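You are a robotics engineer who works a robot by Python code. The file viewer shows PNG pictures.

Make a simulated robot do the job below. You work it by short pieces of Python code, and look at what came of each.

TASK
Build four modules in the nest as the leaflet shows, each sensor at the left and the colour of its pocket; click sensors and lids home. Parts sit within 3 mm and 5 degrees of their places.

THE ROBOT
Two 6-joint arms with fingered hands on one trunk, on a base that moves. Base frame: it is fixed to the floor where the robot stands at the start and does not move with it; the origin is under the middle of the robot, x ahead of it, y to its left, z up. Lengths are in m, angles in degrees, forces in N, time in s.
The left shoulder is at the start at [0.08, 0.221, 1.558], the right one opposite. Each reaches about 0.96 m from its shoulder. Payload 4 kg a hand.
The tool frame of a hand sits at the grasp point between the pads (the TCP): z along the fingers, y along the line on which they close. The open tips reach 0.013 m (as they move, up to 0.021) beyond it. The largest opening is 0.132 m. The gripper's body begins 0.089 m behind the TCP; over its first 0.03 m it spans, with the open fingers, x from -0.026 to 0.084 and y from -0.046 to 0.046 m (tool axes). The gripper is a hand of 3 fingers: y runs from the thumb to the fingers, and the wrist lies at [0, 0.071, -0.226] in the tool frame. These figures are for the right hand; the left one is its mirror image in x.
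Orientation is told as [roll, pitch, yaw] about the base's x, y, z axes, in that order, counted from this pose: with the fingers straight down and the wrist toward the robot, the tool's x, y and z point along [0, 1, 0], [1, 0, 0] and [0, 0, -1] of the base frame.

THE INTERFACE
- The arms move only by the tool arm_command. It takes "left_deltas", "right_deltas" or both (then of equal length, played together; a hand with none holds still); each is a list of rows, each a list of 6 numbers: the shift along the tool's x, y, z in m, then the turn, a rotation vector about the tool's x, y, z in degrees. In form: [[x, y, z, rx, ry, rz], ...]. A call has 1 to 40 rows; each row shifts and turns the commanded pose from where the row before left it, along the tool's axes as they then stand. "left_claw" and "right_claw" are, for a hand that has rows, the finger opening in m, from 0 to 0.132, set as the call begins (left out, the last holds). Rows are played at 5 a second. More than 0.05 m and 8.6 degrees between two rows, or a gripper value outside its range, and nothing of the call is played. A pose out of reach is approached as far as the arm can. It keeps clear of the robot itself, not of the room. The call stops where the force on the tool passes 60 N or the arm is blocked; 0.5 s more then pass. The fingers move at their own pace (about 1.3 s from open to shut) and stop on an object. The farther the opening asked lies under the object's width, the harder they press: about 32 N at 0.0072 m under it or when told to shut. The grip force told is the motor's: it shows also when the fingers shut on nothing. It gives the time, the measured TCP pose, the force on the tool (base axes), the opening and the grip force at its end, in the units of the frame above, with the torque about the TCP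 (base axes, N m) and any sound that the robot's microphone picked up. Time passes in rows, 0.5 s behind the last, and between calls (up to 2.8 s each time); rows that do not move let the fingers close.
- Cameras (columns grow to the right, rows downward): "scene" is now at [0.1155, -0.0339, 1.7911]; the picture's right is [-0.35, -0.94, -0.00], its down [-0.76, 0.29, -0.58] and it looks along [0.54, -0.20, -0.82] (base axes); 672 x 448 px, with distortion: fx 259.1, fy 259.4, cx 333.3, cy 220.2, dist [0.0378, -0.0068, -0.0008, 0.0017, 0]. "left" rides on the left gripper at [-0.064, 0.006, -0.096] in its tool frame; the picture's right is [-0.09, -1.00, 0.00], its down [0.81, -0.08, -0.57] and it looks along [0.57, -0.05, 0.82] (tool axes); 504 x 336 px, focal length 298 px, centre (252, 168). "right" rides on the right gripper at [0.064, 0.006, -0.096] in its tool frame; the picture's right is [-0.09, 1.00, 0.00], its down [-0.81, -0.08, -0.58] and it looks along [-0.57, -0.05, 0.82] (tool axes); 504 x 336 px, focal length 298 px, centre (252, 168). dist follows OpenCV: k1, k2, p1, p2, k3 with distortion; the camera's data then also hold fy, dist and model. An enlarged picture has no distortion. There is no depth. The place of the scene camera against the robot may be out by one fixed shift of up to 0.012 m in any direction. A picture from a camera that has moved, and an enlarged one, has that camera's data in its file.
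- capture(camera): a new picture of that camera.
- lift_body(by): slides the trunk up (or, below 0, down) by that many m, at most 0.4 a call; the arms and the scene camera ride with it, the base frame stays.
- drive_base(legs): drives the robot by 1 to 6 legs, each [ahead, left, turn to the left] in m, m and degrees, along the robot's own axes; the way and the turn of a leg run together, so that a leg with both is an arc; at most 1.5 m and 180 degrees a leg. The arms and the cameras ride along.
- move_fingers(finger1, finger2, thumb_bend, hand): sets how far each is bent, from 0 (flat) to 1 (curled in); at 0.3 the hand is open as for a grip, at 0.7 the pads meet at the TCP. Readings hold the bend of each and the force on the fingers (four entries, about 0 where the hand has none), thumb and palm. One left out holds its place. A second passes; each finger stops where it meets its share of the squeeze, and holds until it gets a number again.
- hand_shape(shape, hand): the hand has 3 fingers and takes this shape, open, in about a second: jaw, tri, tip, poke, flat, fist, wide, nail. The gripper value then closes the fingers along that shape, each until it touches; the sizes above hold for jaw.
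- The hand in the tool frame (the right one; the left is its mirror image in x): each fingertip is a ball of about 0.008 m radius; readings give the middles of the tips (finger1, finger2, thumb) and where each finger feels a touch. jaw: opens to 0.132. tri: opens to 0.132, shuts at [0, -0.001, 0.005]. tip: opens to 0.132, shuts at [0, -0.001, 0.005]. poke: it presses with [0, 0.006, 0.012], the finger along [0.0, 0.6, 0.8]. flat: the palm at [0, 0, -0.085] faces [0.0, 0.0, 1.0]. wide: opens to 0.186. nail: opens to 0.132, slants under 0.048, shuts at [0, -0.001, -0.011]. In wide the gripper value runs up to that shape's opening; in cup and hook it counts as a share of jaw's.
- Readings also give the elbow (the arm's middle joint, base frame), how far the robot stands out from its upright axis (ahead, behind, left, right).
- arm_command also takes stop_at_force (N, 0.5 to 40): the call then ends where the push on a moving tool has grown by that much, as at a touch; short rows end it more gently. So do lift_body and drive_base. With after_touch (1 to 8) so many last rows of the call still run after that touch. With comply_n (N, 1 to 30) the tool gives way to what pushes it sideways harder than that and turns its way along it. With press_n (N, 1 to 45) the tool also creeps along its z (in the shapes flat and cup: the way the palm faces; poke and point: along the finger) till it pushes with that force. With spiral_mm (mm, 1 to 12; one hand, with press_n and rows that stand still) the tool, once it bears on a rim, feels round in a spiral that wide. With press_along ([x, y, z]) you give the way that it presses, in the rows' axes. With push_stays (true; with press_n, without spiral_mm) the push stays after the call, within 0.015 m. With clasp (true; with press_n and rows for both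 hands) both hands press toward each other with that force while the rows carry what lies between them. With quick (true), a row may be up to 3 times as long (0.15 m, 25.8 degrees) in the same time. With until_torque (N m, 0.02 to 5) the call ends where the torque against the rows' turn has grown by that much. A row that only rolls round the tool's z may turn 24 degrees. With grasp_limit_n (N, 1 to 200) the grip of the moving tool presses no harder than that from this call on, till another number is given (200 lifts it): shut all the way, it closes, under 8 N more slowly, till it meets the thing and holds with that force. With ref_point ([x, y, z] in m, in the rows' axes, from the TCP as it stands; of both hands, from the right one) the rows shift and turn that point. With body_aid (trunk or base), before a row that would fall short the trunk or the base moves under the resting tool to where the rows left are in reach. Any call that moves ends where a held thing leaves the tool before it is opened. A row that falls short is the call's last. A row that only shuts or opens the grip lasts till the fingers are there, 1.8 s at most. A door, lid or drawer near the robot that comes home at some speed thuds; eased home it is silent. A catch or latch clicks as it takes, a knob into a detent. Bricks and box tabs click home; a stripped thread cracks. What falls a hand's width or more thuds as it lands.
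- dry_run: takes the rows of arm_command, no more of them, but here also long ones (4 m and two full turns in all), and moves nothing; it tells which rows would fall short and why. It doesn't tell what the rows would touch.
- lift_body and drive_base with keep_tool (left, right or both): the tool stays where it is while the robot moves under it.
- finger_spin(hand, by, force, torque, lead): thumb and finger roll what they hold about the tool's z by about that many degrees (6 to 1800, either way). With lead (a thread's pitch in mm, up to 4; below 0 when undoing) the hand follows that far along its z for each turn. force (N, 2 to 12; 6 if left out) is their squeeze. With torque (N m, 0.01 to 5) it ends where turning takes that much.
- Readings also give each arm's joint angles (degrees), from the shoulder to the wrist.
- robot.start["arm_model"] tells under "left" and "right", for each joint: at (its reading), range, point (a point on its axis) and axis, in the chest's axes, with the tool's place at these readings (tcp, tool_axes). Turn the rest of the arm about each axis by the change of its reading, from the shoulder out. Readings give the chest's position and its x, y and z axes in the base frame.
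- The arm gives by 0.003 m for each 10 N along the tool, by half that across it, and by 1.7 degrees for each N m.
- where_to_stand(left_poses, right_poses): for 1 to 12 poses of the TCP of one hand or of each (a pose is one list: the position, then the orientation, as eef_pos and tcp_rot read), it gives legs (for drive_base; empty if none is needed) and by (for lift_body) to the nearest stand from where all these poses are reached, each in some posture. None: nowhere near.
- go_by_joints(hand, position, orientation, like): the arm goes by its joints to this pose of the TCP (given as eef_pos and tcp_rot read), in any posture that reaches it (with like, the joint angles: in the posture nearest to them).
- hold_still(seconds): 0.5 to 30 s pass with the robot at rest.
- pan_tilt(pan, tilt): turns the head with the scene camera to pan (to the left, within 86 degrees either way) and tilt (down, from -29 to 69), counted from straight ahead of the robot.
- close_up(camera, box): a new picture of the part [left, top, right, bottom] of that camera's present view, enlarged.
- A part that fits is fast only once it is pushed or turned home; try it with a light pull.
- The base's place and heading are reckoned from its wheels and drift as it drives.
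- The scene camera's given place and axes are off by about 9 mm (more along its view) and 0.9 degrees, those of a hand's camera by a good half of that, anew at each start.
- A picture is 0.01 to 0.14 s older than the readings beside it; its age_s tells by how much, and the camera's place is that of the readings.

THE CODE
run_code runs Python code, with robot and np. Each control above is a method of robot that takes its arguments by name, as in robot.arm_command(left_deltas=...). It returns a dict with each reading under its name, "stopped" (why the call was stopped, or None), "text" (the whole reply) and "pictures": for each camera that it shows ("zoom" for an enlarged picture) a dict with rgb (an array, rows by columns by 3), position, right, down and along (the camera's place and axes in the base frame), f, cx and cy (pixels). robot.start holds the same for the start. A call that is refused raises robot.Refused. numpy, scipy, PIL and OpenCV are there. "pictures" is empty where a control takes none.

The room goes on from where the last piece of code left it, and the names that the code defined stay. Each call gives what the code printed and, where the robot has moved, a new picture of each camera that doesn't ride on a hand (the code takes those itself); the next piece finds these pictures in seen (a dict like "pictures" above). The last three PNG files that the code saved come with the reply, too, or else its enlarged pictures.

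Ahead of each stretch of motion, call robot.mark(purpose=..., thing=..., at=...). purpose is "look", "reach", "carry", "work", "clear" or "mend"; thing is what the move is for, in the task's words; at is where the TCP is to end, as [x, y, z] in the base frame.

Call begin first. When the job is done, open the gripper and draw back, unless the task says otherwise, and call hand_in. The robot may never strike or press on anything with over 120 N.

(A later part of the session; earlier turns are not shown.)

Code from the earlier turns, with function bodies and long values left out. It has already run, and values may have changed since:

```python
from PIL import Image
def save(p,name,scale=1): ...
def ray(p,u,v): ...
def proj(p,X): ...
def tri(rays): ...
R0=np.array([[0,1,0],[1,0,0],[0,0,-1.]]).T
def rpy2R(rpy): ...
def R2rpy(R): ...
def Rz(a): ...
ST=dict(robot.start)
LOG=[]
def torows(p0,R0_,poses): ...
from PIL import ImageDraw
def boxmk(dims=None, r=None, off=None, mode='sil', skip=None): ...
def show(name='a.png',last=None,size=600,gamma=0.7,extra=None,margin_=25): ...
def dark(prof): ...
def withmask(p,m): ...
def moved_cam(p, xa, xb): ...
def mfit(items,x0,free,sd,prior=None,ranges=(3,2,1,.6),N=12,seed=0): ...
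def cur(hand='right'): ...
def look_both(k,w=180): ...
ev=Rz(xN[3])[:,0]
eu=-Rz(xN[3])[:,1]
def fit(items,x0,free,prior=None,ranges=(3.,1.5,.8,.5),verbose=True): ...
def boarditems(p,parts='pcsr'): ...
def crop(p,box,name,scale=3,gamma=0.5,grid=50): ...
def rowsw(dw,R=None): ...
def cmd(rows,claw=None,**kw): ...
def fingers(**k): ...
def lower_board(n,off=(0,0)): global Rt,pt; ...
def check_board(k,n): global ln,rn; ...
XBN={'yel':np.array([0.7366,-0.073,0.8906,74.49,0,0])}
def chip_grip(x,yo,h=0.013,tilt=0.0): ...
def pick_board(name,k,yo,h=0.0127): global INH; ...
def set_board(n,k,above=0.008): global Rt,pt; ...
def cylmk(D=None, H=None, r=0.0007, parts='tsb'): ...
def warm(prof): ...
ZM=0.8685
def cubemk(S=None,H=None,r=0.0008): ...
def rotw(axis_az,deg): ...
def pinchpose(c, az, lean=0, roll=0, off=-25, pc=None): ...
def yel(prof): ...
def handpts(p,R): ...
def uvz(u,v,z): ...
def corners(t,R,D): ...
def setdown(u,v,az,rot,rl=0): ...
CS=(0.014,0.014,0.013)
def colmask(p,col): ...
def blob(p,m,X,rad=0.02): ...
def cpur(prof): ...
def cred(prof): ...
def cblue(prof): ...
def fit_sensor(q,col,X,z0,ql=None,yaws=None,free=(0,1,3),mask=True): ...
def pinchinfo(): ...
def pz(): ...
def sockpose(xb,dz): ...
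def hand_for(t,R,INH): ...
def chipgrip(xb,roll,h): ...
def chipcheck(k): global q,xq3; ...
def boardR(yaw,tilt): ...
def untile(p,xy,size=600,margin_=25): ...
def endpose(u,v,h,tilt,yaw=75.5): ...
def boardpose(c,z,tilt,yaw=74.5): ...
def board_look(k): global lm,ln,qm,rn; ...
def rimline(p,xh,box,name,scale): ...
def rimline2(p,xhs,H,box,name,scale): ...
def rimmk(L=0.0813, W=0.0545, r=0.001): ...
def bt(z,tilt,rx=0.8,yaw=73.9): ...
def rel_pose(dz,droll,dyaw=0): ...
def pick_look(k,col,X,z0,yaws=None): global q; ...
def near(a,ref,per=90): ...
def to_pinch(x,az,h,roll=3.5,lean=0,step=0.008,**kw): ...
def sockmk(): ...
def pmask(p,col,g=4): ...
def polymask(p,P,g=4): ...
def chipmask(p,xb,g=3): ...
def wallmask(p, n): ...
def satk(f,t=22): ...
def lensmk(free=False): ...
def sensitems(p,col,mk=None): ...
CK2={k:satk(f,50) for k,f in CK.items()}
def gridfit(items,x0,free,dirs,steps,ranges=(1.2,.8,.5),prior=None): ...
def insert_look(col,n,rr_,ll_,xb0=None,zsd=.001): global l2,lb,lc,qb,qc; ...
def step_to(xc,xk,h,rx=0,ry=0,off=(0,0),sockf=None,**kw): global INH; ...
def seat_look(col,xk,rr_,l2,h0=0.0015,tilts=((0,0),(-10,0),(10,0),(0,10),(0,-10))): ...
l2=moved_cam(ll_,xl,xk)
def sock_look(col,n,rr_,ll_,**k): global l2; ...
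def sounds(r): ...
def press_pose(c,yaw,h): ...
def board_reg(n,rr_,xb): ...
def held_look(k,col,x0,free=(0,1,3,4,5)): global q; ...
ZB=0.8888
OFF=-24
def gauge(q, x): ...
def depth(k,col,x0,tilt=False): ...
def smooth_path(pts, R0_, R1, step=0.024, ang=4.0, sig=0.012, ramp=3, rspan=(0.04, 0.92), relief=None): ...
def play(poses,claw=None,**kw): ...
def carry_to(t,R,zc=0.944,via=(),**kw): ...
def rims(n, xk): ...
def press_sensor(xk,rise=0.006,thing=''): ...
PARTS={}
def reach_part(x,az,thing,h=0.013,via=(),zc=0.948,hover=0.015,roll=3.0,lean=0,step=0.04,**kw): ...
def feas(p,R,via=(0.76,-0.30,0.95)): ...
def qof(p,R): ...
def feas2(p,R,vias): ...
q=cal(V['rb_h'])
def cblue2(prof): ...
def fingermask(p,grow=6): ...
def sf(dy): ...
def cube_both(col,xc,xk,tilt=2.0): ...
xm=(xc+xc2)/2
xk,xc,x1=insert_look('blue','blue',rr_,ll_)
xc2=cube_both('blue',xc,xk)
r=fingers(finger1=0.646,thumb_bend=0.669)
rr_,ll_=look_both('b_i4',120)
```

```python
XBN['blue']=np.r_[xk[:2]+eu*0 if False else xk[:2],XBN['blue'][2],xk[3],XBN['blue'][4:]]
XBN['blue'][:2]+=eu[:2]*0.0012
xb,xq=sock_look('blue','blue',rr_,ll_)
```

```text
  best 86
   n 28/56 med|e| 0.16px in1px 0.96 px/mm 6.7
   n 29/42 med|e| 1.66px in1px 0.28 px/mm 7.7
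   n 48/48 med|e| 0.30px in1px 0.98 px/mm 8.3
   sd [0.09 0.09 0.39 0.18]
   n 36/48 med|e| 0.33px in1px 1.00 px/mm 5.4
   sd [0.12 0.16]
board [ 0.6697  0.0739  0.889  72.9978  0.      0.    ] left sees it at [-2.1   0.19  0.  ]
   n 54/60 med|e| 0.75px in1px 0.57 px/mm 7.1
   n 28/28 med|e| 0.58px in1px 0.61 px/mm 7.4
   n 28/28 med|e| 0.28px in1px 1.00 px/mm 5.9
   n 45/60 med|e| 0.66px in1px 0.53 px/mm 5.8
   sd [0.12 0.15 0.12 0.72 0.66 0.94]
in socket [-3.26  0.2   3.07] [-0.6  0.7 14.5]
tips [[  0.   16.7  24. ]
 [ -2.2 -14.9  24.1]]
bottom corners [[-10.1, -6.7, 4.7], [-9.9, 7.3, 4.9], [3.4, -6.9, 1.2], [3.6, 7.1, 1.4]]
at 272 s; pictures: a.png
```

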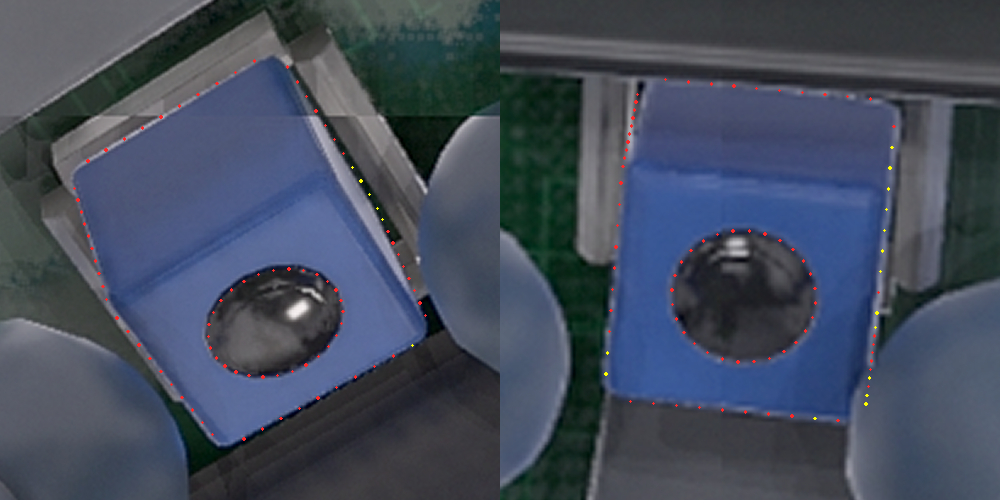

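```python
for L in LOG:
    if abs(L['time_s']-252.8)<.06 or abs(L['time_s']-226.4)<.06 or abs(L['time_s']-250.6)<.06 or abs(L['time_s']-253.9)<.06:
        n='pur' if L['time_s']>240 else 'yel'; ts,Rs=sockpose(np.r_[XBN[n][:2],ZB,XBN[n][3]],0); p_=np.array(L['right_eef_pos']); R_=rpy2R(L['right_tcp_rot'])
        print(L['time_s'],L['right_fingertips'],L.get('right_touch'),L.get('right_force'),L['right_finger forces']); print(np.round((p_+np.array(L['right_fingertips'])@R_.T-ts)@Rs*1000,1)[[0,2]].tolist(),[np.round((p_+R_@np.array(t)-ts)@Rs*1000,1) for t in L.get('right_touch',[]) if t])
print([k for k in ST.keys() if 'right' in k])
```

```text
226.4 [[0.0132, 0.0063, 0.0035], [-0.0118, 0.1016, -0.0116], [0.0002, -0.0091, 0.0041]] [None, None, [0.0051, -0.0098, 0.0148]] [-1.8, 0.9, 5.7] [0.1, 0.0, 0.1, 0.0, 5.5, 0.0]
[[-3.4, 11.9, 24.1], [0.4, -7.9, 23.0]] [array([-4. , -5.7, 12.3])]
250.6 [[0.0121, 0.0049, 0.0037], [-0.0118, 0.1016, -0.0116], [0.0005, -0.0031, 0.0031]] None [0.6, 0.4, -0.4] [0.0, 0.0, 0.0, 0.0, 0.0, 0.0]
[[-8.3, 5.5, 30.6], [-0.9, -6.5, 30.2]] []
252.8 [[0.0121, 0.0049, 0.0037], [-0.0118, 0.1016, -0.0116], [-0.0003, -0.0027, 0.0022]] [None, None, [0.0037, -0.0013, 0.0089]] [0.1, -0.3, 2.5] [0.1, 0.1, 0.0, 0.0, 5.4, 0.0]
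[[-5.0, 4.8, 21.2], [3.3, -7.2, 22.4]] [array([ 0.3, -4.1, 15.8])]
253.9 [[0.0121, 0.0049, 0.0037], [-0.0118, 0.1016, -0.0116], [-0.0003, -0.0027, 0.0022]] None [0.6, -0.1, -0.1] [0.0, 0.0, 0.0, 0.0, 0.0, 0.0]
[[-9.5, 5.2, 49.4], [-1.2, -6.8, 50.6]] []
['right_eef_pos', 'right_tcp_rot', 'right_force', 'right_moment', 'right_opening', 'right_finger_force', 'right_shape', 'right_bend', 'right_finger forces', 'right_fingertips', 'right_joint angles', 'right_elbow', "right joints allow a turn about the tool's z of", 'right_mean force', 'right_touch', 'stopped in row 8 (right hand)', 'stopped in row 7 (right hand)', 'stopped in row 5 (right hand)', 'stopped in row 6 (right hand)', 'stopped in row 10 (right hand)', 'stopped in row 2 (right hand)', 'stopped in row 4 (right hand)', 'stopped in row 3 (right hand)']
at 272 s; pictures: none, as the robot has not moved
```

```python
for L in LOG:
    t=L.get('right_touch')
    if not t: continue
    T=np.array(L['right_fingertips'])
    for i in (0,1,2):
        if t[i]:
            d=(np.array(t[i])-T[i])*1000
            if d[2]>4 or np.linalg.norm(d)>9.8: print(round(L['time_s'],1),['f1','f2','th'][i],L['right_shape'],L['right_bend'][i],d.round(1),round(np.linalg.norm(d),1),L['right_finger forces'][[0,1,4][i]],L['right_force'])
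```

```text
79.6 f1 tip 0.63 [ 4.1 -0.2  9.5] 10.3 0.6 [0.0, -0.2, 1.5]
90.2 f2 tip 0.63 [0.2 4.3 5.9] 7.3 1.6 [-2.8, -0.1, 2.7]
90.2 th tip 0.65 [-0.4 -7.   4.2] 8.2 4.1 [-2.8, -0.1, 2.7]
110.7 th fingers 0.67 [-5.2 -8.7  1.8] 10.3 6.0 [1.5, -1.7, 2.0]
130.9 f1 tip 0.64 [1.5 7.8 4.2] 9.0 3.1 [3.4, -0.8, 5.0]
130.9 th tip 0.63 [-1.3 -7.1  5.8] 9.3 7.0 [3.4, -0.8, 5.0]
150.2 f2 tip 0.63 [-1.3  5.2  5.2] 7.5 1.8 [2.2, -0.1, 4.2]
150.2 th tip 0.65 [-0.1 -7.3  6.6] 9.8 4.5 [2.2, -0.1, 4.2]
160.3 th fingers 0.64 [ 2.4 -0.6 10. ] 10.3 0.4 [0.0, -0.2, 1.1]
168.5 th fingers 0.65 [ 5.9 -1.5 11.2] 12.7 0.5 [0.9, 0.1, 0.3]
177.9 th fingers 0.69 [3.7 6.1 5.7] 9.1 1.1 [0.7, 0.2, -0.7]
179.0 th fingers 0.69 [2.2 5.2 5.5] 7.9 1.1 [0.9, 0.2, -0.8]
186.5 th tip 0.67 [4.8 0.5 9.6] 10.7 5.5 [0.3, -1.6, -0.4]
217.7 f1 fingers 0.69 [-3.  -5.   6.1] 8.4 1.0 [-2.1, 1.7, 3.1]
218.9 f1 fingers 0.69 [-4.7 -1.3  9. ] 10.2 0.6 [0.5, -0.4, -0.2]
220.2 f1 fingers 0.69 [-6.2 -2.4  7.9] 10.3 1.7 [-0.6, -0.5, 1.7]
220.9 f1 fingers 0.69 [-5.6 -2.1  8. ] 10.0 1.5 [-0.4, -0.3, -0.4]
222.1 th fingers 0.66 [ -3.5 -10.1  -1.5] 10.8 1.5 [-0.1, -0.4, 0.1]
226.4 th fingers 0.7 [ 4.9 -0.7 10.7] 11.8 5.5 [-1.8, 0.9, 5.7]
248.8 f1 fingers 0.65 [3.2 7.1 4.5] 9.0 1.2 [0.2, 0.9, 0.4]
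249.8 f1 fingers 0.65 [4.1 5.1 5.1] 8.3 3.9 [-0.8, -0.4, 0.3]
249.8 th fingers 0.66 [-4.6 -7.4  4.9] 10.0 4.0 [-0.8, -0.4, 0.3]
252.8 th fingers 0.72 [4.  1.4 6.7] 7.9 5.4 [0.1, -0.3, 2.5]
272.4 th fingers 0.68 [-3.7 -8.9  3. ] 10.1 0.4 [-0.5, 0.7, -0.9]
at 272 s; pictures: none, as the robot has not moved
```

```python
ts,Rs=sockpose(xb,0); S0=(ts.copy(),Rs.copy())
def tips_s():
    p_,R_=cur(); return np.round((p_+np.array(ST['right_fingertips'])@R_.T-S0[0])@S0[1]*1000,1)[[0,2]]
def touch_s():
    p_,R_=cur(); return [None if not t else np.round((p_+R_@np.array(t)-S0[0])@S0[1]*1000,1) for t in (LOG[-1].get('right_touch') or [])]
robot.mark(purpose='mend',thing='blue sensor',at=[float(a) for a in ts+Rs@np.array([-0.003,-0.002,0.029])])
p0,R_=cur(); yaw=R2rpy(R_)[2]; Rn=rotw(yaw-90,-1.0)@Rz(yaw)@R0
F1=np.array([0.0121,0.0049,0.0037])
def fpose(x,y,z): return ts+Rs@np.array([x,y,z])/1000-Rn@F1,Rn
print(fpose(-10,5,30)[0]-p0)
r=cmd(torows(p0,R_,[(p0+Rs@np.array([0,0.0007,0.004]),R_),fpose(-10,4.5,30)]),grasp_limit_n=30)
r=fingers(finger1=0.72,thumb_bend=0.705); print(tips_s())
rr_,ll_=look_both('b_n1',120); Image.fromarray(np.asarray(ll_['rgb'])[330:670,330:720]).resize((975,850),Image.BICUBIC).save('b.png'); Image.fromarray(np.asarray(rr_['rgb'])[150:620,560:1100]).resize((1080,940),Image.BICUBIC).save('c.png')
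```

```text
[-0.0001 -0.005   0.0053]
t 273.4 stopped None | pos [0.6799, 0.0932, 0.923] rot [0.2, 1.0, 136.6] F [-0.9, 0.1, 3.9] open 0.0309 grip 2.3 q [-62.2, 12.8, 0.0, 70.0, -38.4, -97.4, -70.2]
  extra {'right_touch': [None, None, [0.0054, -0.0255, 0.0157]], "right joints allow a turn about the tool's z of": [50.0, -90.0]}
  tips [[0.012, 0.0211, 0.0068], [-0.0118, 0.1016, -0.0116], [-0.0006, -0.0247, 0.0061]] ff [0.0, 0.1, 0.1, 0.0, 4.6, 0.0]
t 274.4 stopped None | pos [0.6809, 0.0931, 0.921] rot [0.3, 0.9, 136.6] F [0.8, 0.0, -0.1] open 0.0016 grip 0.1 q [-62.1, 12.8, 0.0, 69.8, -38.3, -97.2, -70.1]
  extra {'left_mean force': [-0.1, 0.11, -0.12], 'right_mean force': [0.02, -0.4, 2.0]}
  tips [[0.012, 0.005, 0.0034], [-0.0118, 0.1016, -0.0116], [-0.0004, -0.007, 0.0045]] bend [0.72, 0.03, 0.7] ff [0.0, 0.0, 0.0, 0.1, 0.1, 0.1]
[[-10.3   4.9  29.6]
 [ -4.5 -11.4  28.6]]
at 274 s; pictures: scene, b.png, c.png
```

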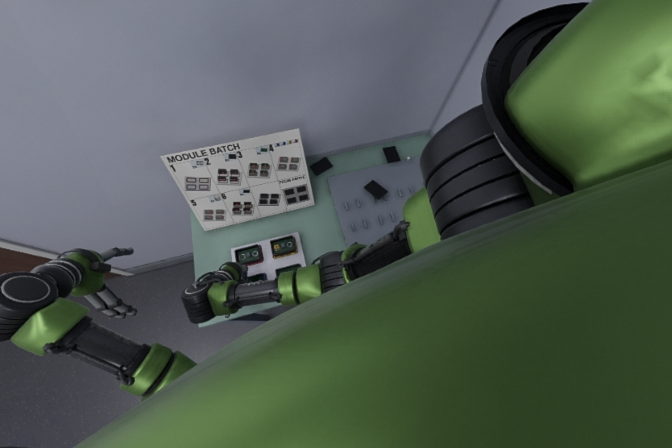

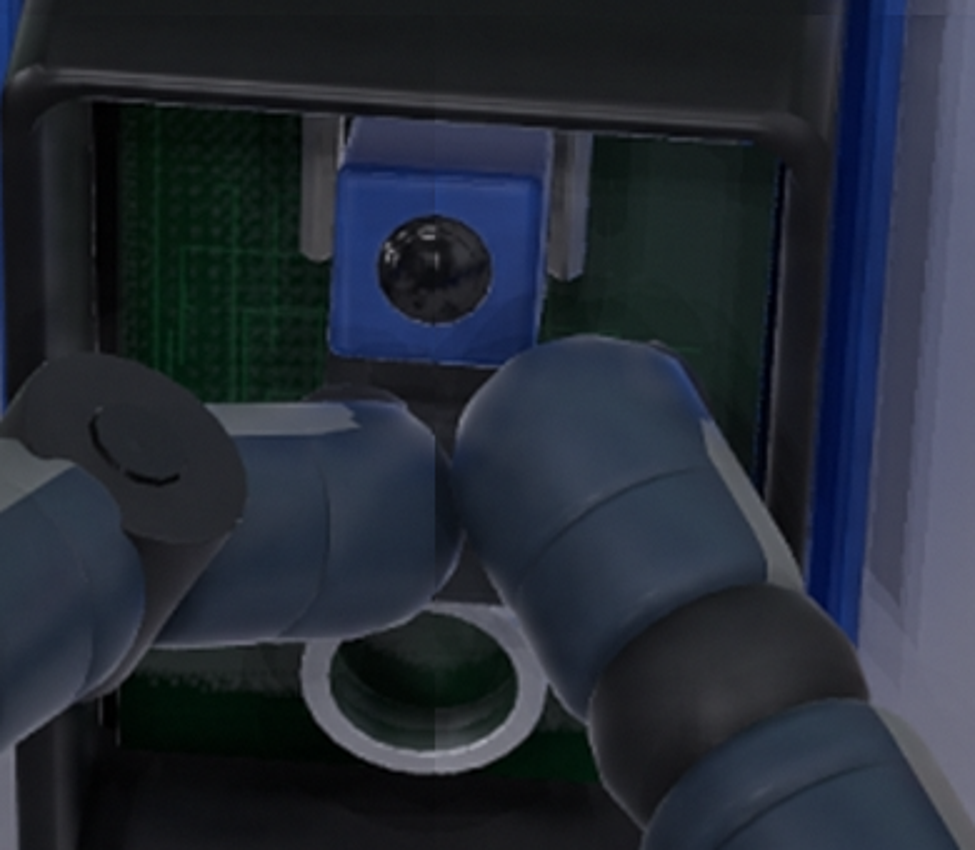

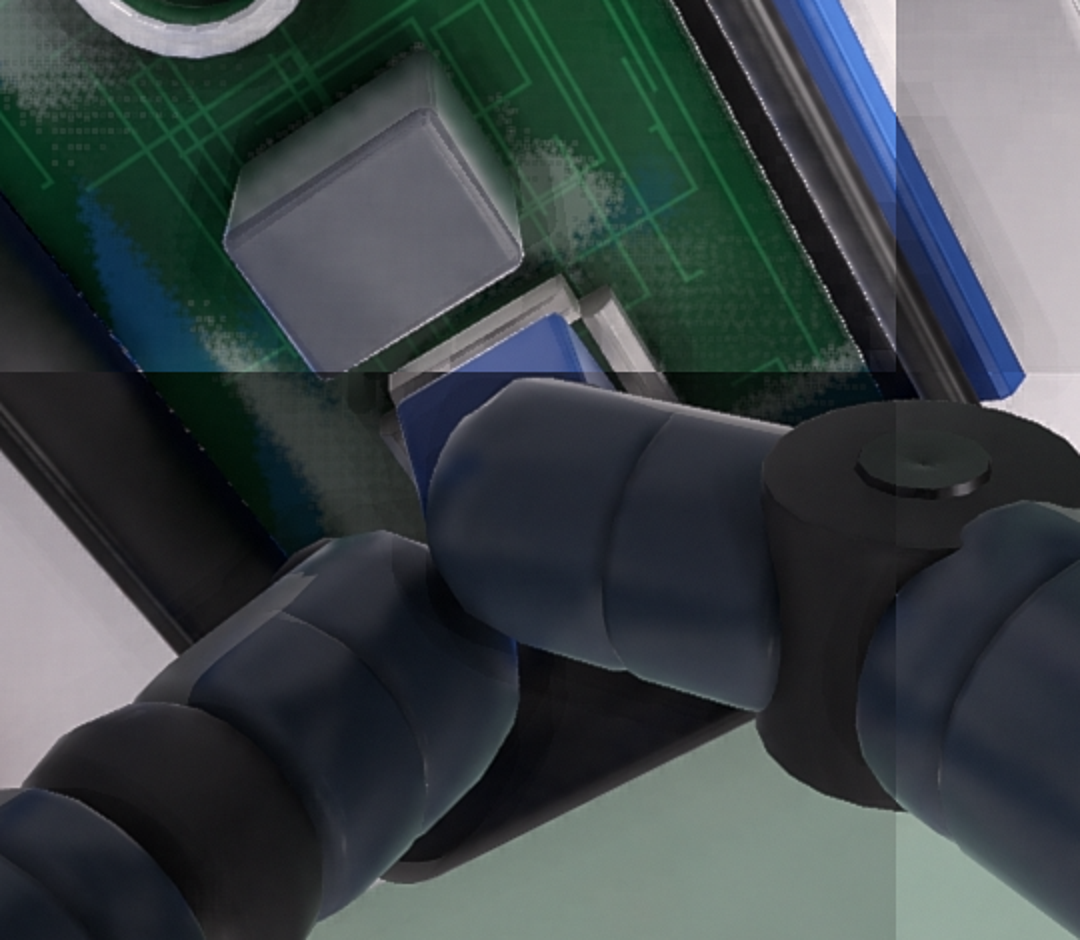

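```python
xb0=np.r_[xb[:4],0,0]; qb=withmask(rr_,pmask(rr_,'blue'))
xb=mfit(boarditems(qb,'scr'),xb0,[0,1,2,3],{0:.001,1:.001,2:.001,3:1},prior={2:(ZB,.001)},N=6,ranges=(2.5,1.2,.8,.5)); print(xb,(xb-xb0)[:3]*1000)
lb=withmask(ll_,pmask(ll_,'blue')); xl=gridfit(boarditems(lb,'r'),xb,[0,1],[ev,eu],[(a/1000,b/1000) for a in range(-6,3,1) for b in (-2,-.5,1)]); l2=moved_cam(ll_,xl,xb)
ts,Rs=sockpose(xb,0); S0=(ts.copy(),Rs.copy()); print(tips_s())
X,e=tri([ray(l2,330+350/2.5,330+515/2.5),ray(rr_,560+545/2,150+512/2)]); print((X-ts)@Rs*1000,e)
X,e=tri([ray(l2,330+578/2.5,330+452/2.5),ray(rr_,560+400/2,150+655/2)]); print((X-ts)@Rs*1000,e)
# draw balls
def drawballs(p,C,name,box,s,r=0.008):
    im=Image.fromarray(np.asarray(p['rgb'])[box[1]:box[3],box[0]:box[2]]).resize((int((box[2]-box[0])*s),int((box[3]-box[1])*s)),Image.BICUBIC); d=ImageDraw.Draw(im)
    for c in C:
        v=c-p['position']; v/=np.linalg.norm(v); a=np.cross(v,[0,0,1.]); a/=np.linalg.norm(a); b=np.cross(v,a); t=np.linspace(0,2*np.pi,60)
        for u in (proj(p,c+r*(np.cos(t)[:,None]*a+np.sin(t)[:,None]*b))-box[:2])*s: d.ellipse([u[0]-1,u[1]-1,u[0]+1,u[1]+1],fill=(255,0,0))
    im.save(name)
C=ts+tips_s()@Rs.T/1000
drawballs(l2,C,'b.png',np.array([330,330,720,670]),2); drawballs(rr_,C,'c.png',np.array([560,150,1100,620]),1.5)
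```

```text
best 73
   n 19/56 med|e| 0.99px in1px 0.53 px/mm 6.5
   n 32/42 med|e| 1.44px in1px 0.31 px/mm 7.4
   n 48/48 med|e| 0.27px in1px 1.00 px/mm 8.0
   sd [0.13 0.09 0.48 0.25]
[ 0.669   0.0725  0.8887 73.929   0.      0.    ] [-0.7562 -1.3887 -0.3162]
   n 32/48 med|e| 0.19px in1px 1.00 px/mm 5.4
   sd [0.12 0.16]
[[ -8.7   4.4  29.9]
 [ -3.2 -12.   28.9]]
[-8.7671  3.4186 30.0254] [np.float64(0.00022651746149111008), np.float64(0.00022651746149111775)]
[ -3.5845 -10.9781  27.6276] [np.float64(0.0003296223896581935), np.float64(0.000329622389657846)]
at 274 s; pictures: b.png, c.png
```

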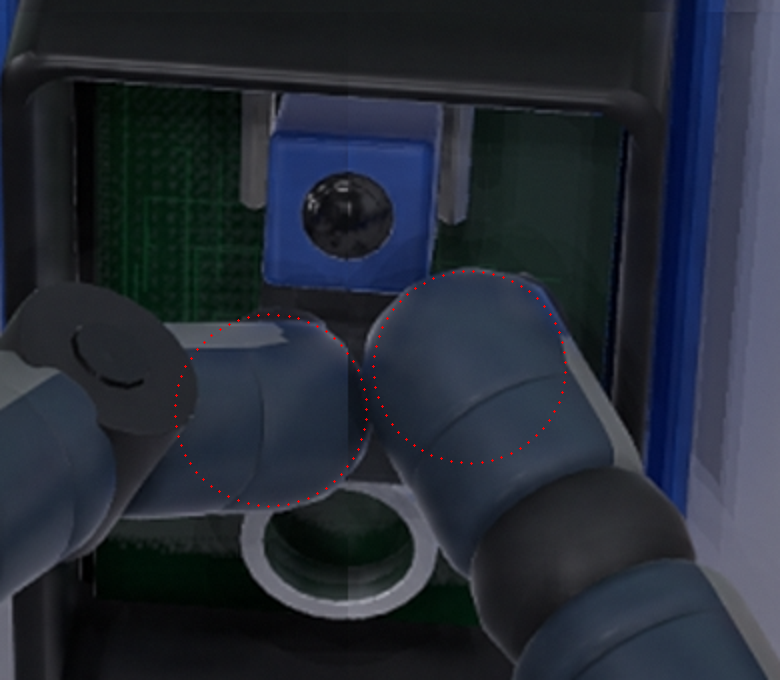

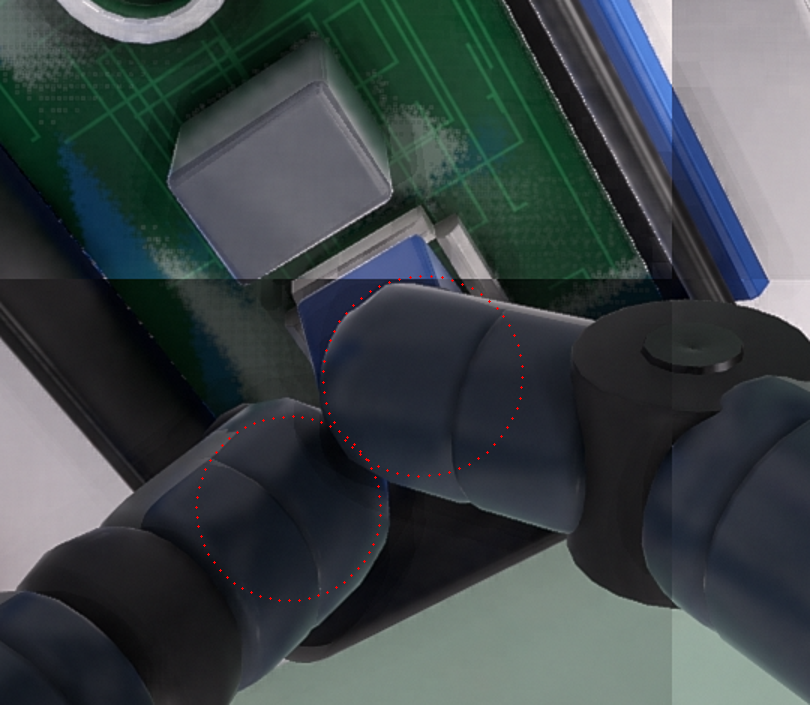

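```python
p0,R_=cur(); F1=R_.T@(ts+Rs@np.array([-8.7,3.8,30.0])/1000-p0); print(F1)
yaw=R2rpy(R_)[2]; Rn=rotw(163-90,-5.0)@R_
print(R2rpy(Rn))
P=[fpose(-12,2.5,27),fpose(-12,2.5,24.2),fpose(-11,2.5,24.0),fpose(-10,2.5,23.9),fpose(-9,2.5,23.8),fpose(-8,2.5,23.7)]
print(np.round((P[-1][0]+np.array(ST['right_fingertips'])@Rn.T-ts)@Rs*1000,1))
robot.mark(purpose='mend',thing='blue sensor',at=[float(a) for a in P[-1][0]])
r=cmd(torows(p0,R_,P),stop_at_force=3); print(tips_s(),touch_s(),sounds(r))
rr_,ll_=look_both('b_n2',120); Image.fromarray(np.asarray(ll_['rgb'])[330:670,330:720]).resize((975,850),Image.BICUBIC).save('b.png'); Image.fromarray(np.asarray(rr_['rgb'])[150:620,560:1100]).resize((1080,940),Image.BICUBIC).save('c.png')
```

```text
[0.0118 0.0045 0.0033]
[ -1.8953   5.29   136.4956]
[[ -8.    3.1  23.6]
 [ 57.7  79.   30.4]
 [ -2.5 -13.3  24. ]]
t 275.9 stopped None | pos [0.6812, 0.0927, 0.9164] rot [-2.1, 5.3, 136.4] F [-0.3, 0.1, 0.6] open 0.0012 grip 0.1 q [-64.6, 13.0, 0.0, 67.4, -42.4, -97.1, -65.9]
  extra {"right joints allow a turn about the tool's z of": [50.0, -100.0]}
  tips [[0.012, 0.005, 0.0034], [-0.0118, 0.1016, -0.0116], [-0.0004, -0.007, 0.0045]] ff [0.0, 0.1, 0.0, 0.0, 0.0, 0.0]
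[[ -7.3   4.1  23.8]
 [ -1.8 -12.3  24.3]] [] []
at 276 s; pictures: scene, b.png, c.png
```

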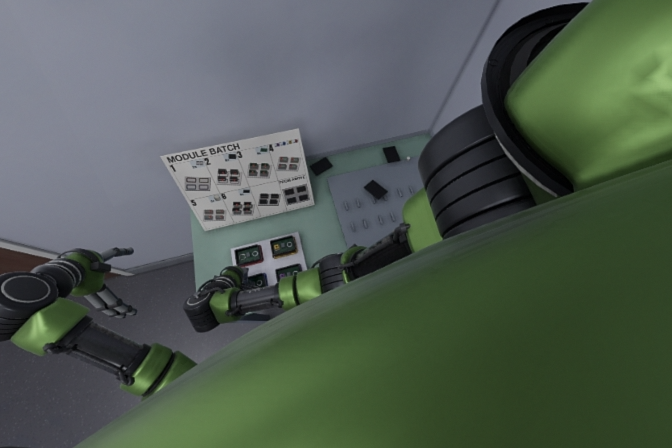

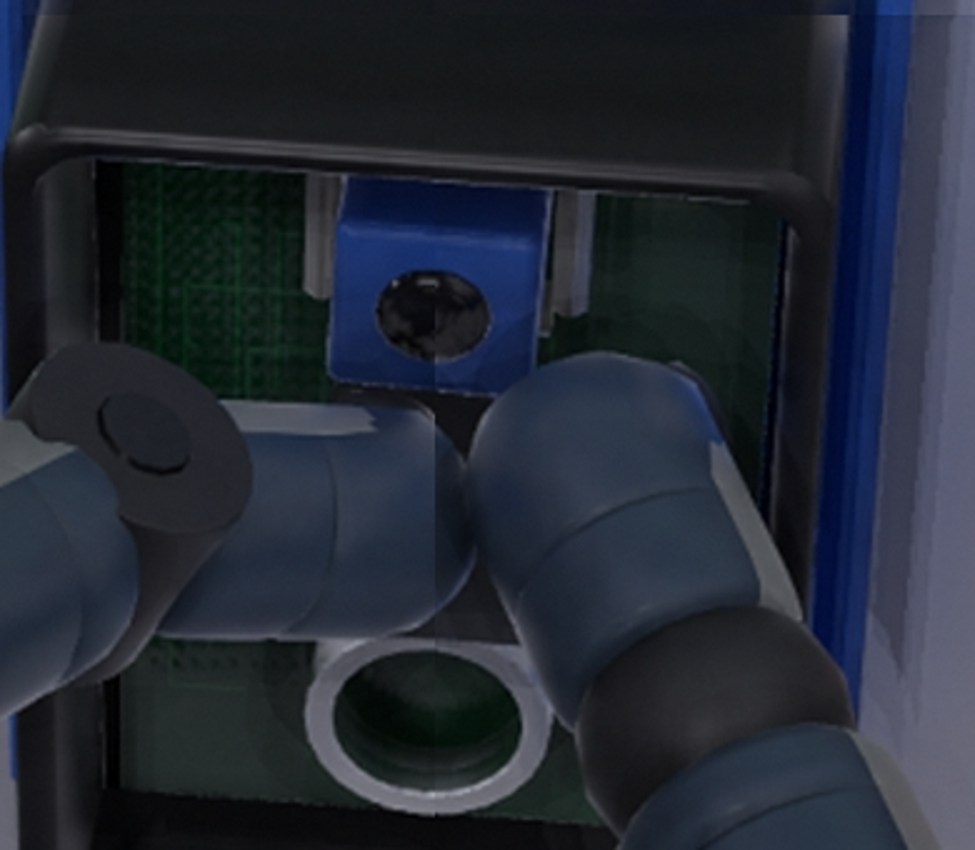

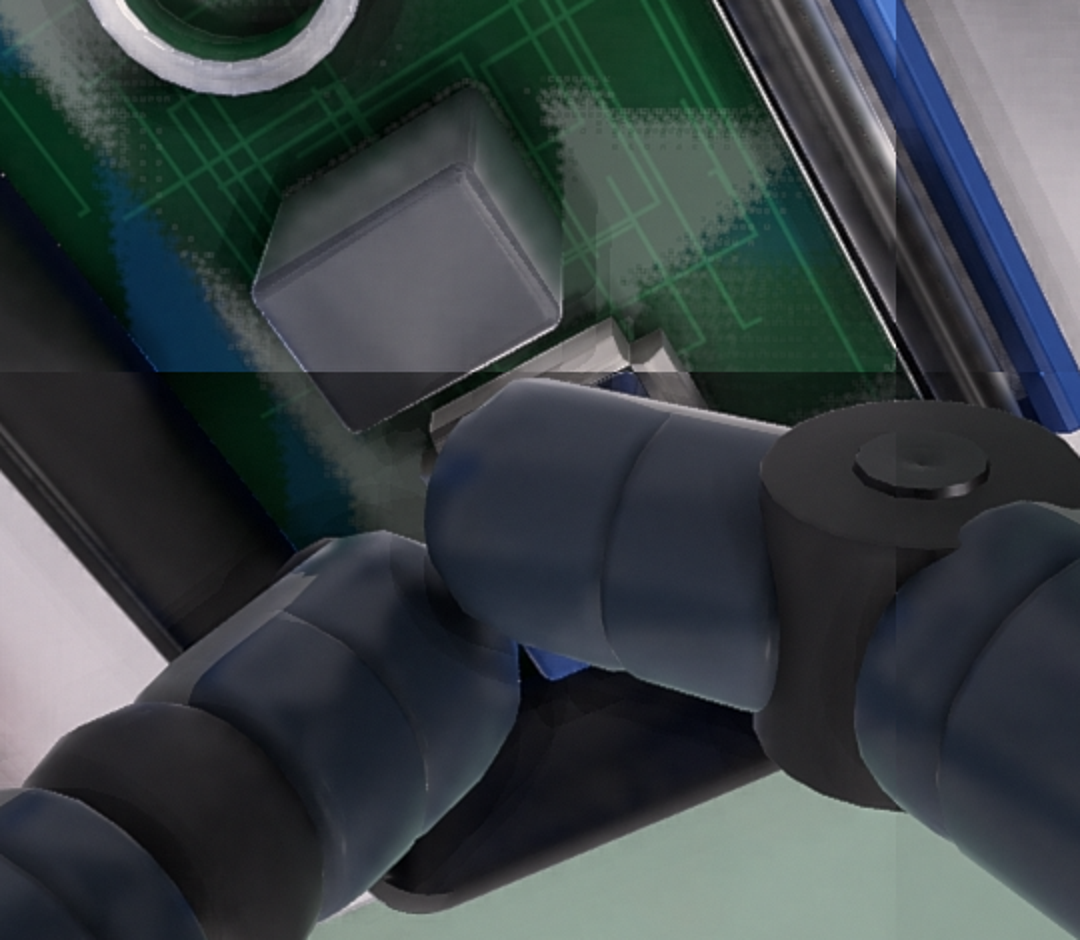

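```python
xb0=np.r_[xb[:4],0,0]; qb=withmask(rr_,pmask(rr_,'blue'))
xb=mfit(boarditems(qb,'scr'),xb0,[0,1,2,3],{0:.001,1:.001,2:.001,3:1},prior={2:(ZB,.001)},N=6,ranges=(2.5,1.2,.8,.5)); print(xb,(xb-xb0)[:3]*1000)
lb=withmask(ll_,pmask(ll_,'blue')); xl=gridfit(boarditems(lb,'r'),xb,[0,1],[ev,eu],[(a/1000,b/1000) for a in range(-6,3,1) for b in (-2,-.5,1)]); l2=moved_cam(ll_,xl,xb)
ts,Rs=sockpose(xb,0); S0=(ts.copy(),Rs.copy()); print(tips_s())
lc=withmask(l2,fingermask(l2,2)); its=[(lc,lensmk(),dark),(lc,boxmk(CS,0.0008),CK2['blue'])]
x=mfit(its,np.r_[ts+[0,0,0.0015],xb[3],0,0],[0,1,3,4,5],{0:.001,1:.001,5:4},N=8,ranges=(1.5,1,.6,.4)); print(np.round((x[:3]-ts)@Rs*1000,2),np.round(np.r_[x[3]-xb[3],x[4:6]],1)); show('a.png',size=500)
```

```text
best 70
   n 14/56 med|e| 0.92px in1px 0.64 px/mm 6.8
   n 34/42 med|e| 1.53px in1px 0.29 px/mm 7.7
   n 48/48 med|e| 0.29px in1px 1.00 px/mm 8.3
   sd [0.17 0.09 0.45 0.31]
[ 0.67    0.0759  0.8889 73.8565  0.      0.    ] [1.0623 3.3851 0.1425]
   n 40/48 med|e| 0.28px in1px 0.97 px/mm 5.4
   sd [0.12 0.14]
[[-10.9   4.2  23.6]
 [ -5.4 -12.2  24.1]]
  best 55
   n 28/28 med|e| 0.23px in1px 0.96 px/mm 5.9
   n 36/60 med|e| 0.43px in1px 0.75 px/mm 5.8
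   sd [0.2  0.39 1.14 0.99 1.9 ]
[-0.25  0.04  1.5 ] [ 1.2 -0.4  0.5]
at 276 s; pictures: a.png
```

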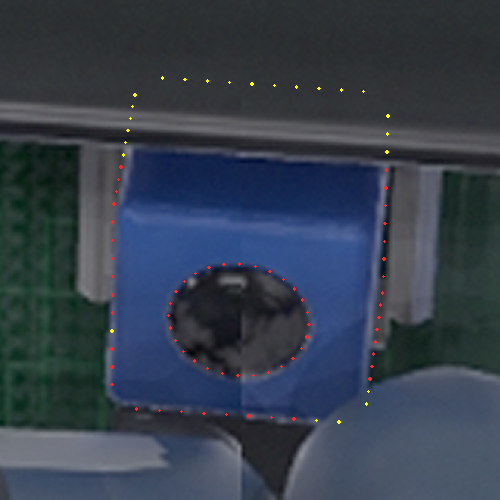

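```python
xk=np.r_[xb[:4],0,0]
r=press_sensor(xk,rise=0.004,thing='blue sensor'); print(r['stopped'])
```

```text
t 276.6 stopped None | pos [0.681, 0.0926, 0.9187] rot [-2.1, 5.3, 136.4] F [1.3, 0.5, -0.1] open 0.0012 grip 0.1 q [-64.5, 12.8, 0.0, 68.4, -42.4, -97.6, -66.3]
  extra {"right joints allow a turn about the tool's z of": [50.0, -100.0]}
  tips [[0.012, 0.005, 0.0034], [-0.0118, 0.1016, -0.0116], [-0.0004, -0.007, 0.0045]] ff [0.1, 0.1, 0.0, 0.1, 0.1, 0.1]
t 277.5 stopped None | pos [0.681, 0.0924, 0.9187] rot [-2.1, 5.3, 136.4] F [-0.7, -0.4, -0.2] open 0.0009 grip 0.0 q [-64.5, 12.7, 0.0, 68.4, -42.4, -97.6, -66.4]
  extra {'left_mean force': [-0.23, -0.03, -0.13], 'right_mean force': [0.23, 0.07, 0.1]}
  tips [[0.012, 0.005, 0.0034], [-0.0118, 0.1016, -0.0116], [0.0, -0.0067, 0.0029]] bend [0.72, 0.03, 0.72] ff [0.0, 0.0, 0.0, 0.0, 0.0, 0.1]
t 280.0 stopped stopped in row 7 (right hand): the force on the tool changed by as much as was asked; the commanded pose now lies on the row's line, as far along as the tool got | pos [0.6808, 0.103, 0.915] rot [-0.1, -2.5, 136.6] F [-0.5, 0.3, 5.8] open 0.0013 grip 3.0 q [-61.1, 13.6, 0.0, 68.3, -35.4, -94.7, -70.0]
  extra {'right_touch': [None, None, [0.005, -0.007, 0.0145]], "right joints allow a turn about the tool's z of": [70.0, -90.0], 'heard': 'snap', 'stopped in row 7 (right hand)': "the force on the tool changed by as much as was asked; the commanded pose now lies on the row's line, as far along as the tool got"}
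  tips [[0.012, 0.005, 0.0034], [-0.0118, 0.1016, -0.0116], [0.0002, -0.0072, 0.0044]] ff [0.0, 0.1, 0.0, 0.1, 5.7, 0.0]
['heard: snap']
[[-1.   6.8 23.3]
 [ 3.9 -9.4 21.8]] [array([-0. , -6.6, 11.7])]
stopped in row 7 (right hand): the force on the tool changed by as much as was asked; the commanded pose now lies on the row's line, as far along as the tool got
at 280 s; pictures: scene
```

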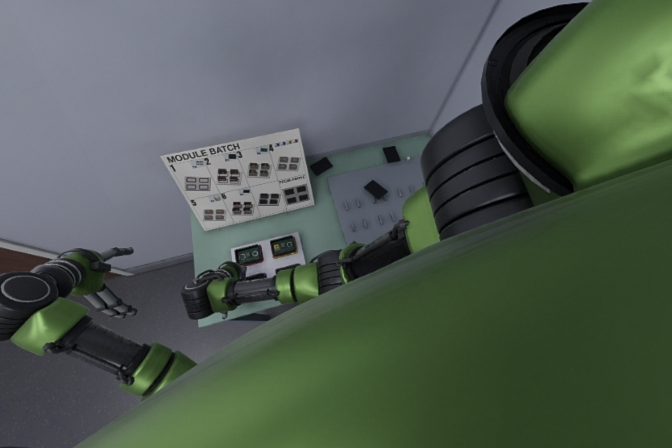

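```python
p0,R_=cur(); robot.mark(purpose='clear',thing='blue sensor',at=[float(a) for a in p0+[0,0,0.027]])
r=cmd(rowsw([[0,0,0.007],[0,-0.002,0.012],[0,-0.003,0.008]])); r=fingers(finger1=0.635,thumb_bend=0.645)
XBN['blue'][:2]=xk[:2]; XBN['blue'][3]=xk[3]
rr_,ll_=look_both('b_s',120); xb,xq=sock_look('blue','blue',rr_,ll_,tilts=((0,0),)); save(rr_,'b.png',0.7)
```

```text
t 281.4 stopped None | pos [0.6807, 0.0966, 0.9415] rot [-0.2, -2.5, 136.6] F [0.0, 0.0, 0.5] open 0.0005 grip 0.1 q [-60.9, 11.6, 0.0, 75.3, -35.8, -98.6, -73.0]
  extra {"right joints allow a turn about the tool's z of": [30.0, -90.0]}
  tips [[0.012, 0.005, 0.0034], [-0.0118, 0.1016, -0.0116], [0.0001, -0.0064, 0.0026]] ff [0.0, 0.0, 0.1, 0.0, 0.0, 0.0]
t 282.3 stopped None | pos [0.6806, 0.0969, 0.9414] rot [-0.1, -2.5, 136.6] F [0.6, 0.3, -0.2] open 0.0247 grip 0.1 q [-60.9, 11.6, 0.0, 75.2, -35.8, -98.6, -73.0]
  extra {'left_mean force': [0.1, 0.14, -0.34], 'right_mean force': [-0.09, -0.08, 0.08]}
  tips [[0.0117, 0.0205, 0.0044], [-0.0118, 0.1016, -0.0116], [0.0003, -0.0185, 0.0035]] bend [0.63, 0.03, 0.64] ff [0.1, 0.0, 0.1, 0.0, 0.0, 0.0]
  best 80
   n 25/56 med|e| 1.75px in1px 0.36 px/mm 5.9
   n 36/42 med|e| 0.91px in1px 0.58 px/mm 6.7
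   n 44/48 med|e| 0.37px in1px 0.95 px/mm 7.1
   sd [0.13 0.1  0.53 0.23]
   n 32/48 med|e| 0.23px in1px 0.97 px/mm 5.4
   sd [0.14 0.15]
board [ 0.6684  0.0754  0.888  75.5545  0.      0.    ] left sees it at [-2.88 -0.43  0.  ]
   n 42/60 med|e| 0.69px in1px 0.67 px/mm 6.1
   n 28/28 med|e| 0.40px in1px 0.82 px/mm 6.3
   n 28/28 med|e| 0.36px in1px 0.93 px/mm 5.8
   n 37/60 med|e| 0.79px in1px 0.62 px/mm 5.8
   sd [0.16 0.17 0.13 0.88 0.82 0.97]
in socket [-0.63 -0.06  0.15] [ 1.2 -0.5  1.5]
tips [[  1.5  18.1  48.2]
 [ -7.5 -21.5  47.4]]
bottom corners [[-7.5, -7.2, 0.4], [-7.8, 6.8, 0.3], [6.5, -6.9, 0.0], [6.2, 7.1, -0.1]]
at 282 s; pictures: scene, a.png, b.png
```

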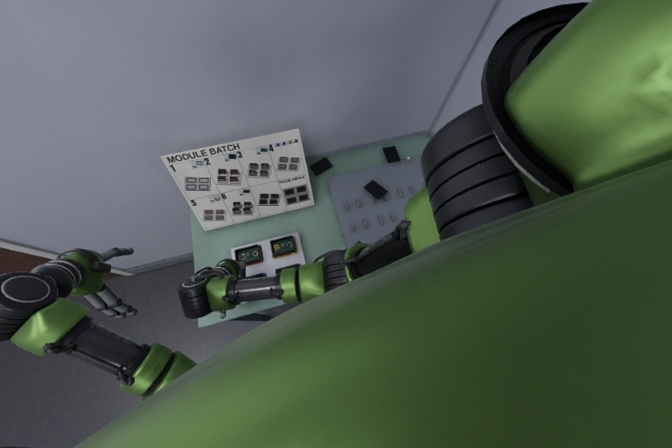

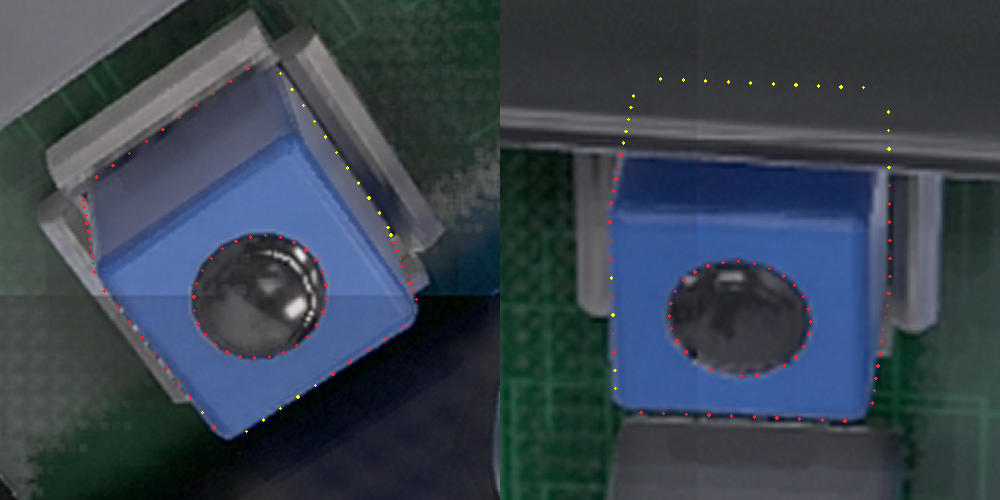

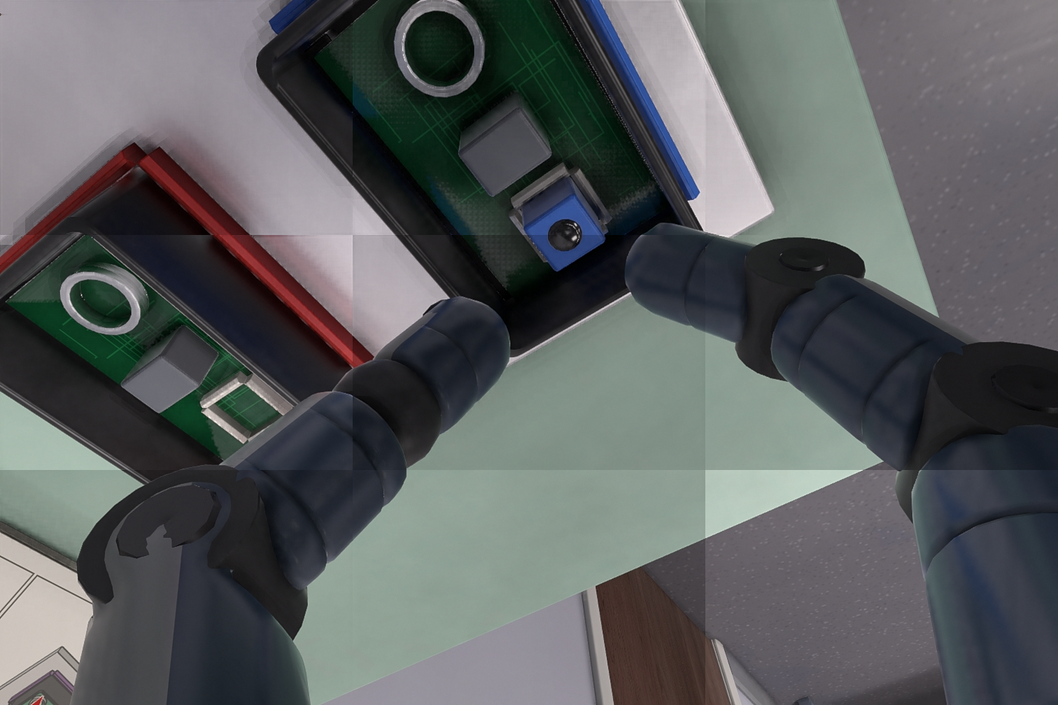

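```python
XBN['blue']=board_reg('blue',rr_,xb)
xs=np.array([0.5231,-0.3819,ZM,24.5,0,0])
r=reach_part(xs,113.5,'red sensor',via=[(0.62,-0.25)],lean=16.5,hover=0.016); print(r and r['stopped'])
if r:
    xs=pick_look('r_h','red',xs,ZM); save(q,'b.png',0.7)
```

```text
best 53
   n 53/160 med|e| 0.24px in1px 1.00 px/mm 7.0
   sd [0.21 0.21 0.41 0.16 0.2  0.19]
  nest seen at [-0.48  1.32 -1.43] [-0.08  0.02  0.05]
board in pocket [-1.24  0.52 13.23] 1.05
rows 16 ik ((np.float64(6.4), 5, 7), array([ 15., -32.,   0., 105., -46., -83., -96.]))
t 286.9 stopped None | pos [0.5311, -0.3852, 0.9027] rot [16.2, 3.9, 90.6] F [-0.5, -0.5, 0.1] open 0.0251 grip 0.0 q [14.2, -32.0, 0.0, 105.6, -46.3, -83.5, -96.2]
  extra {"right joints allow a turn about the tool's z of": [50.0, -10.0]}
  tips [[0.0117, 0.0205, 0.0044], [-0.0118, 0.1016, -0.0116], [0.0003, -0.0185, 0.0035]] ff [0.1, 0.1, 0.0, 0.0, 0.0, 0.1]
None
   n 44/60 med|e| 0.48px in1px 0.80 px/mm 6.6
   sd [0.13 0.11 1.66]
[ 0.5231 -0.3768  0.8685 24.3332  0.      0.    ] pinch centre in part [-0.5 -5.3 30.8]
at 287 s; pictures: scene, a.png, b.png
```

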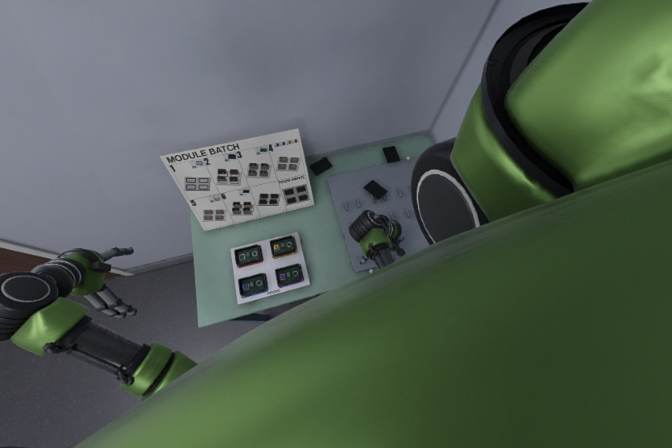

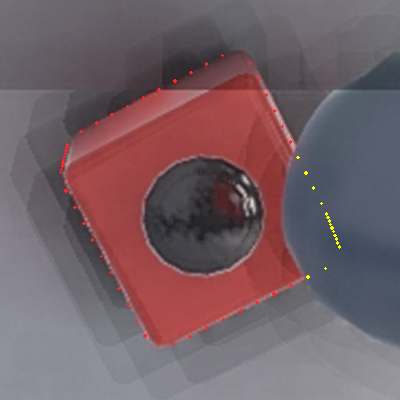

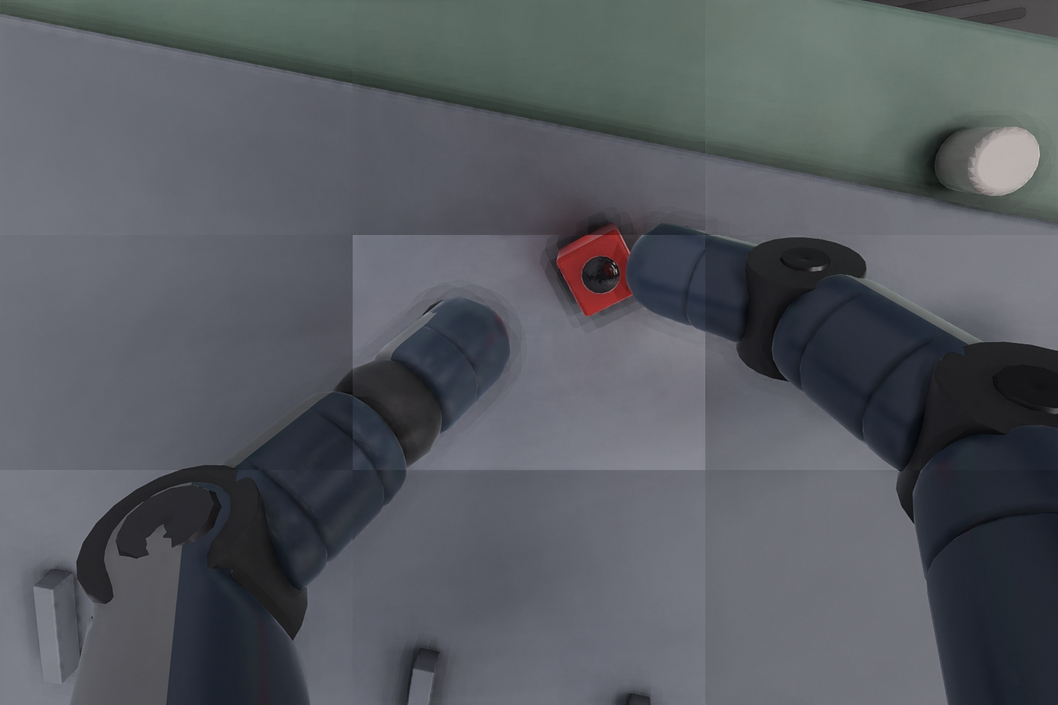

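```python
print(PARTS)
pG,RG=pinchpose(np.r_[xs[:2],xs[2]+0.0128],112,16.5,3.0,off=OFF); print('finger2',pG+RG@np.array(ST['right_fingertips'][1]))
q_rh=q
robot.mark(purpose='reach',thing='red sensor',at=[float(a) for a in pG])
r=to_pinch(xs,112,0.013,roll=3.0,lean=16.5,grasp_limit_n=6); print(r and r['stopped'])
xs=pick_look('r_d','red',xs,ZM,yaws=[22,24,26]); depth('rr_d','red',xs)
```

```text
{'red': array([ 0.5231, -0.3819,  0.8685, 24.5   ,  0.    ,  0.    ]), 'blue': array([ 0.595 , -0.4647,  0.8685, 47.7544,  0.    ,  0.    ]), 'c1': array([ 0.56  , -0.309 ,  0.8685,  0.    ,  0.    ,  0.    ]), 'c2': array([ 0.508 , -0.297 ,  0.8612,  0.    ,  0.    ,  0.    ]), 'c3': array([ 0.817 , -0.69  ,  0.8685,  0.    ,  0.    ,  0.    ]), 'c4': array([ 0.618 , -0.772 ,  0.8612,  0.    ,  0.    ,  0.    ])}
finger2 [ 0.5465 -0.2774  0.8857]
right rows 3 ik (np.float64(31.4), 5, 2) [ 13. -30.   0. 101. -46. -84. -93.]
t 288.1 stopped None | pos [0.5301, -0.3791, 0.8851] rot [16.4, 3.9, 89.1] F [-0.1, -0.2, -0.7] open 0.0251 grip 0.0 q [12.8, -30.9, 0.0, 101.7, -45.9, -83.6, -92.4]
  extra {"right joints allow a turn about the tool's z of": [60.0, -20.0]}
  err mm [-1.1 -1.3  1.8] deg [-0.    0.08  0.21]
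None
   n 53/60 med|e| 1.07px in1px 0.49 px/mm 7.4
   sd [0.13 0.11 1.53]
[ 0.5225 -0.3785  0.8685 26.3798  0.      0.    ] pinch centre in part [-0.3  0.5 14.8]
rr_d [[0.1, 0.1, 12.8], [0.2, 0.0, 12.6], [0.5, -0.1, 11.8]]
at 288 s; pictures: scene, a.png
```

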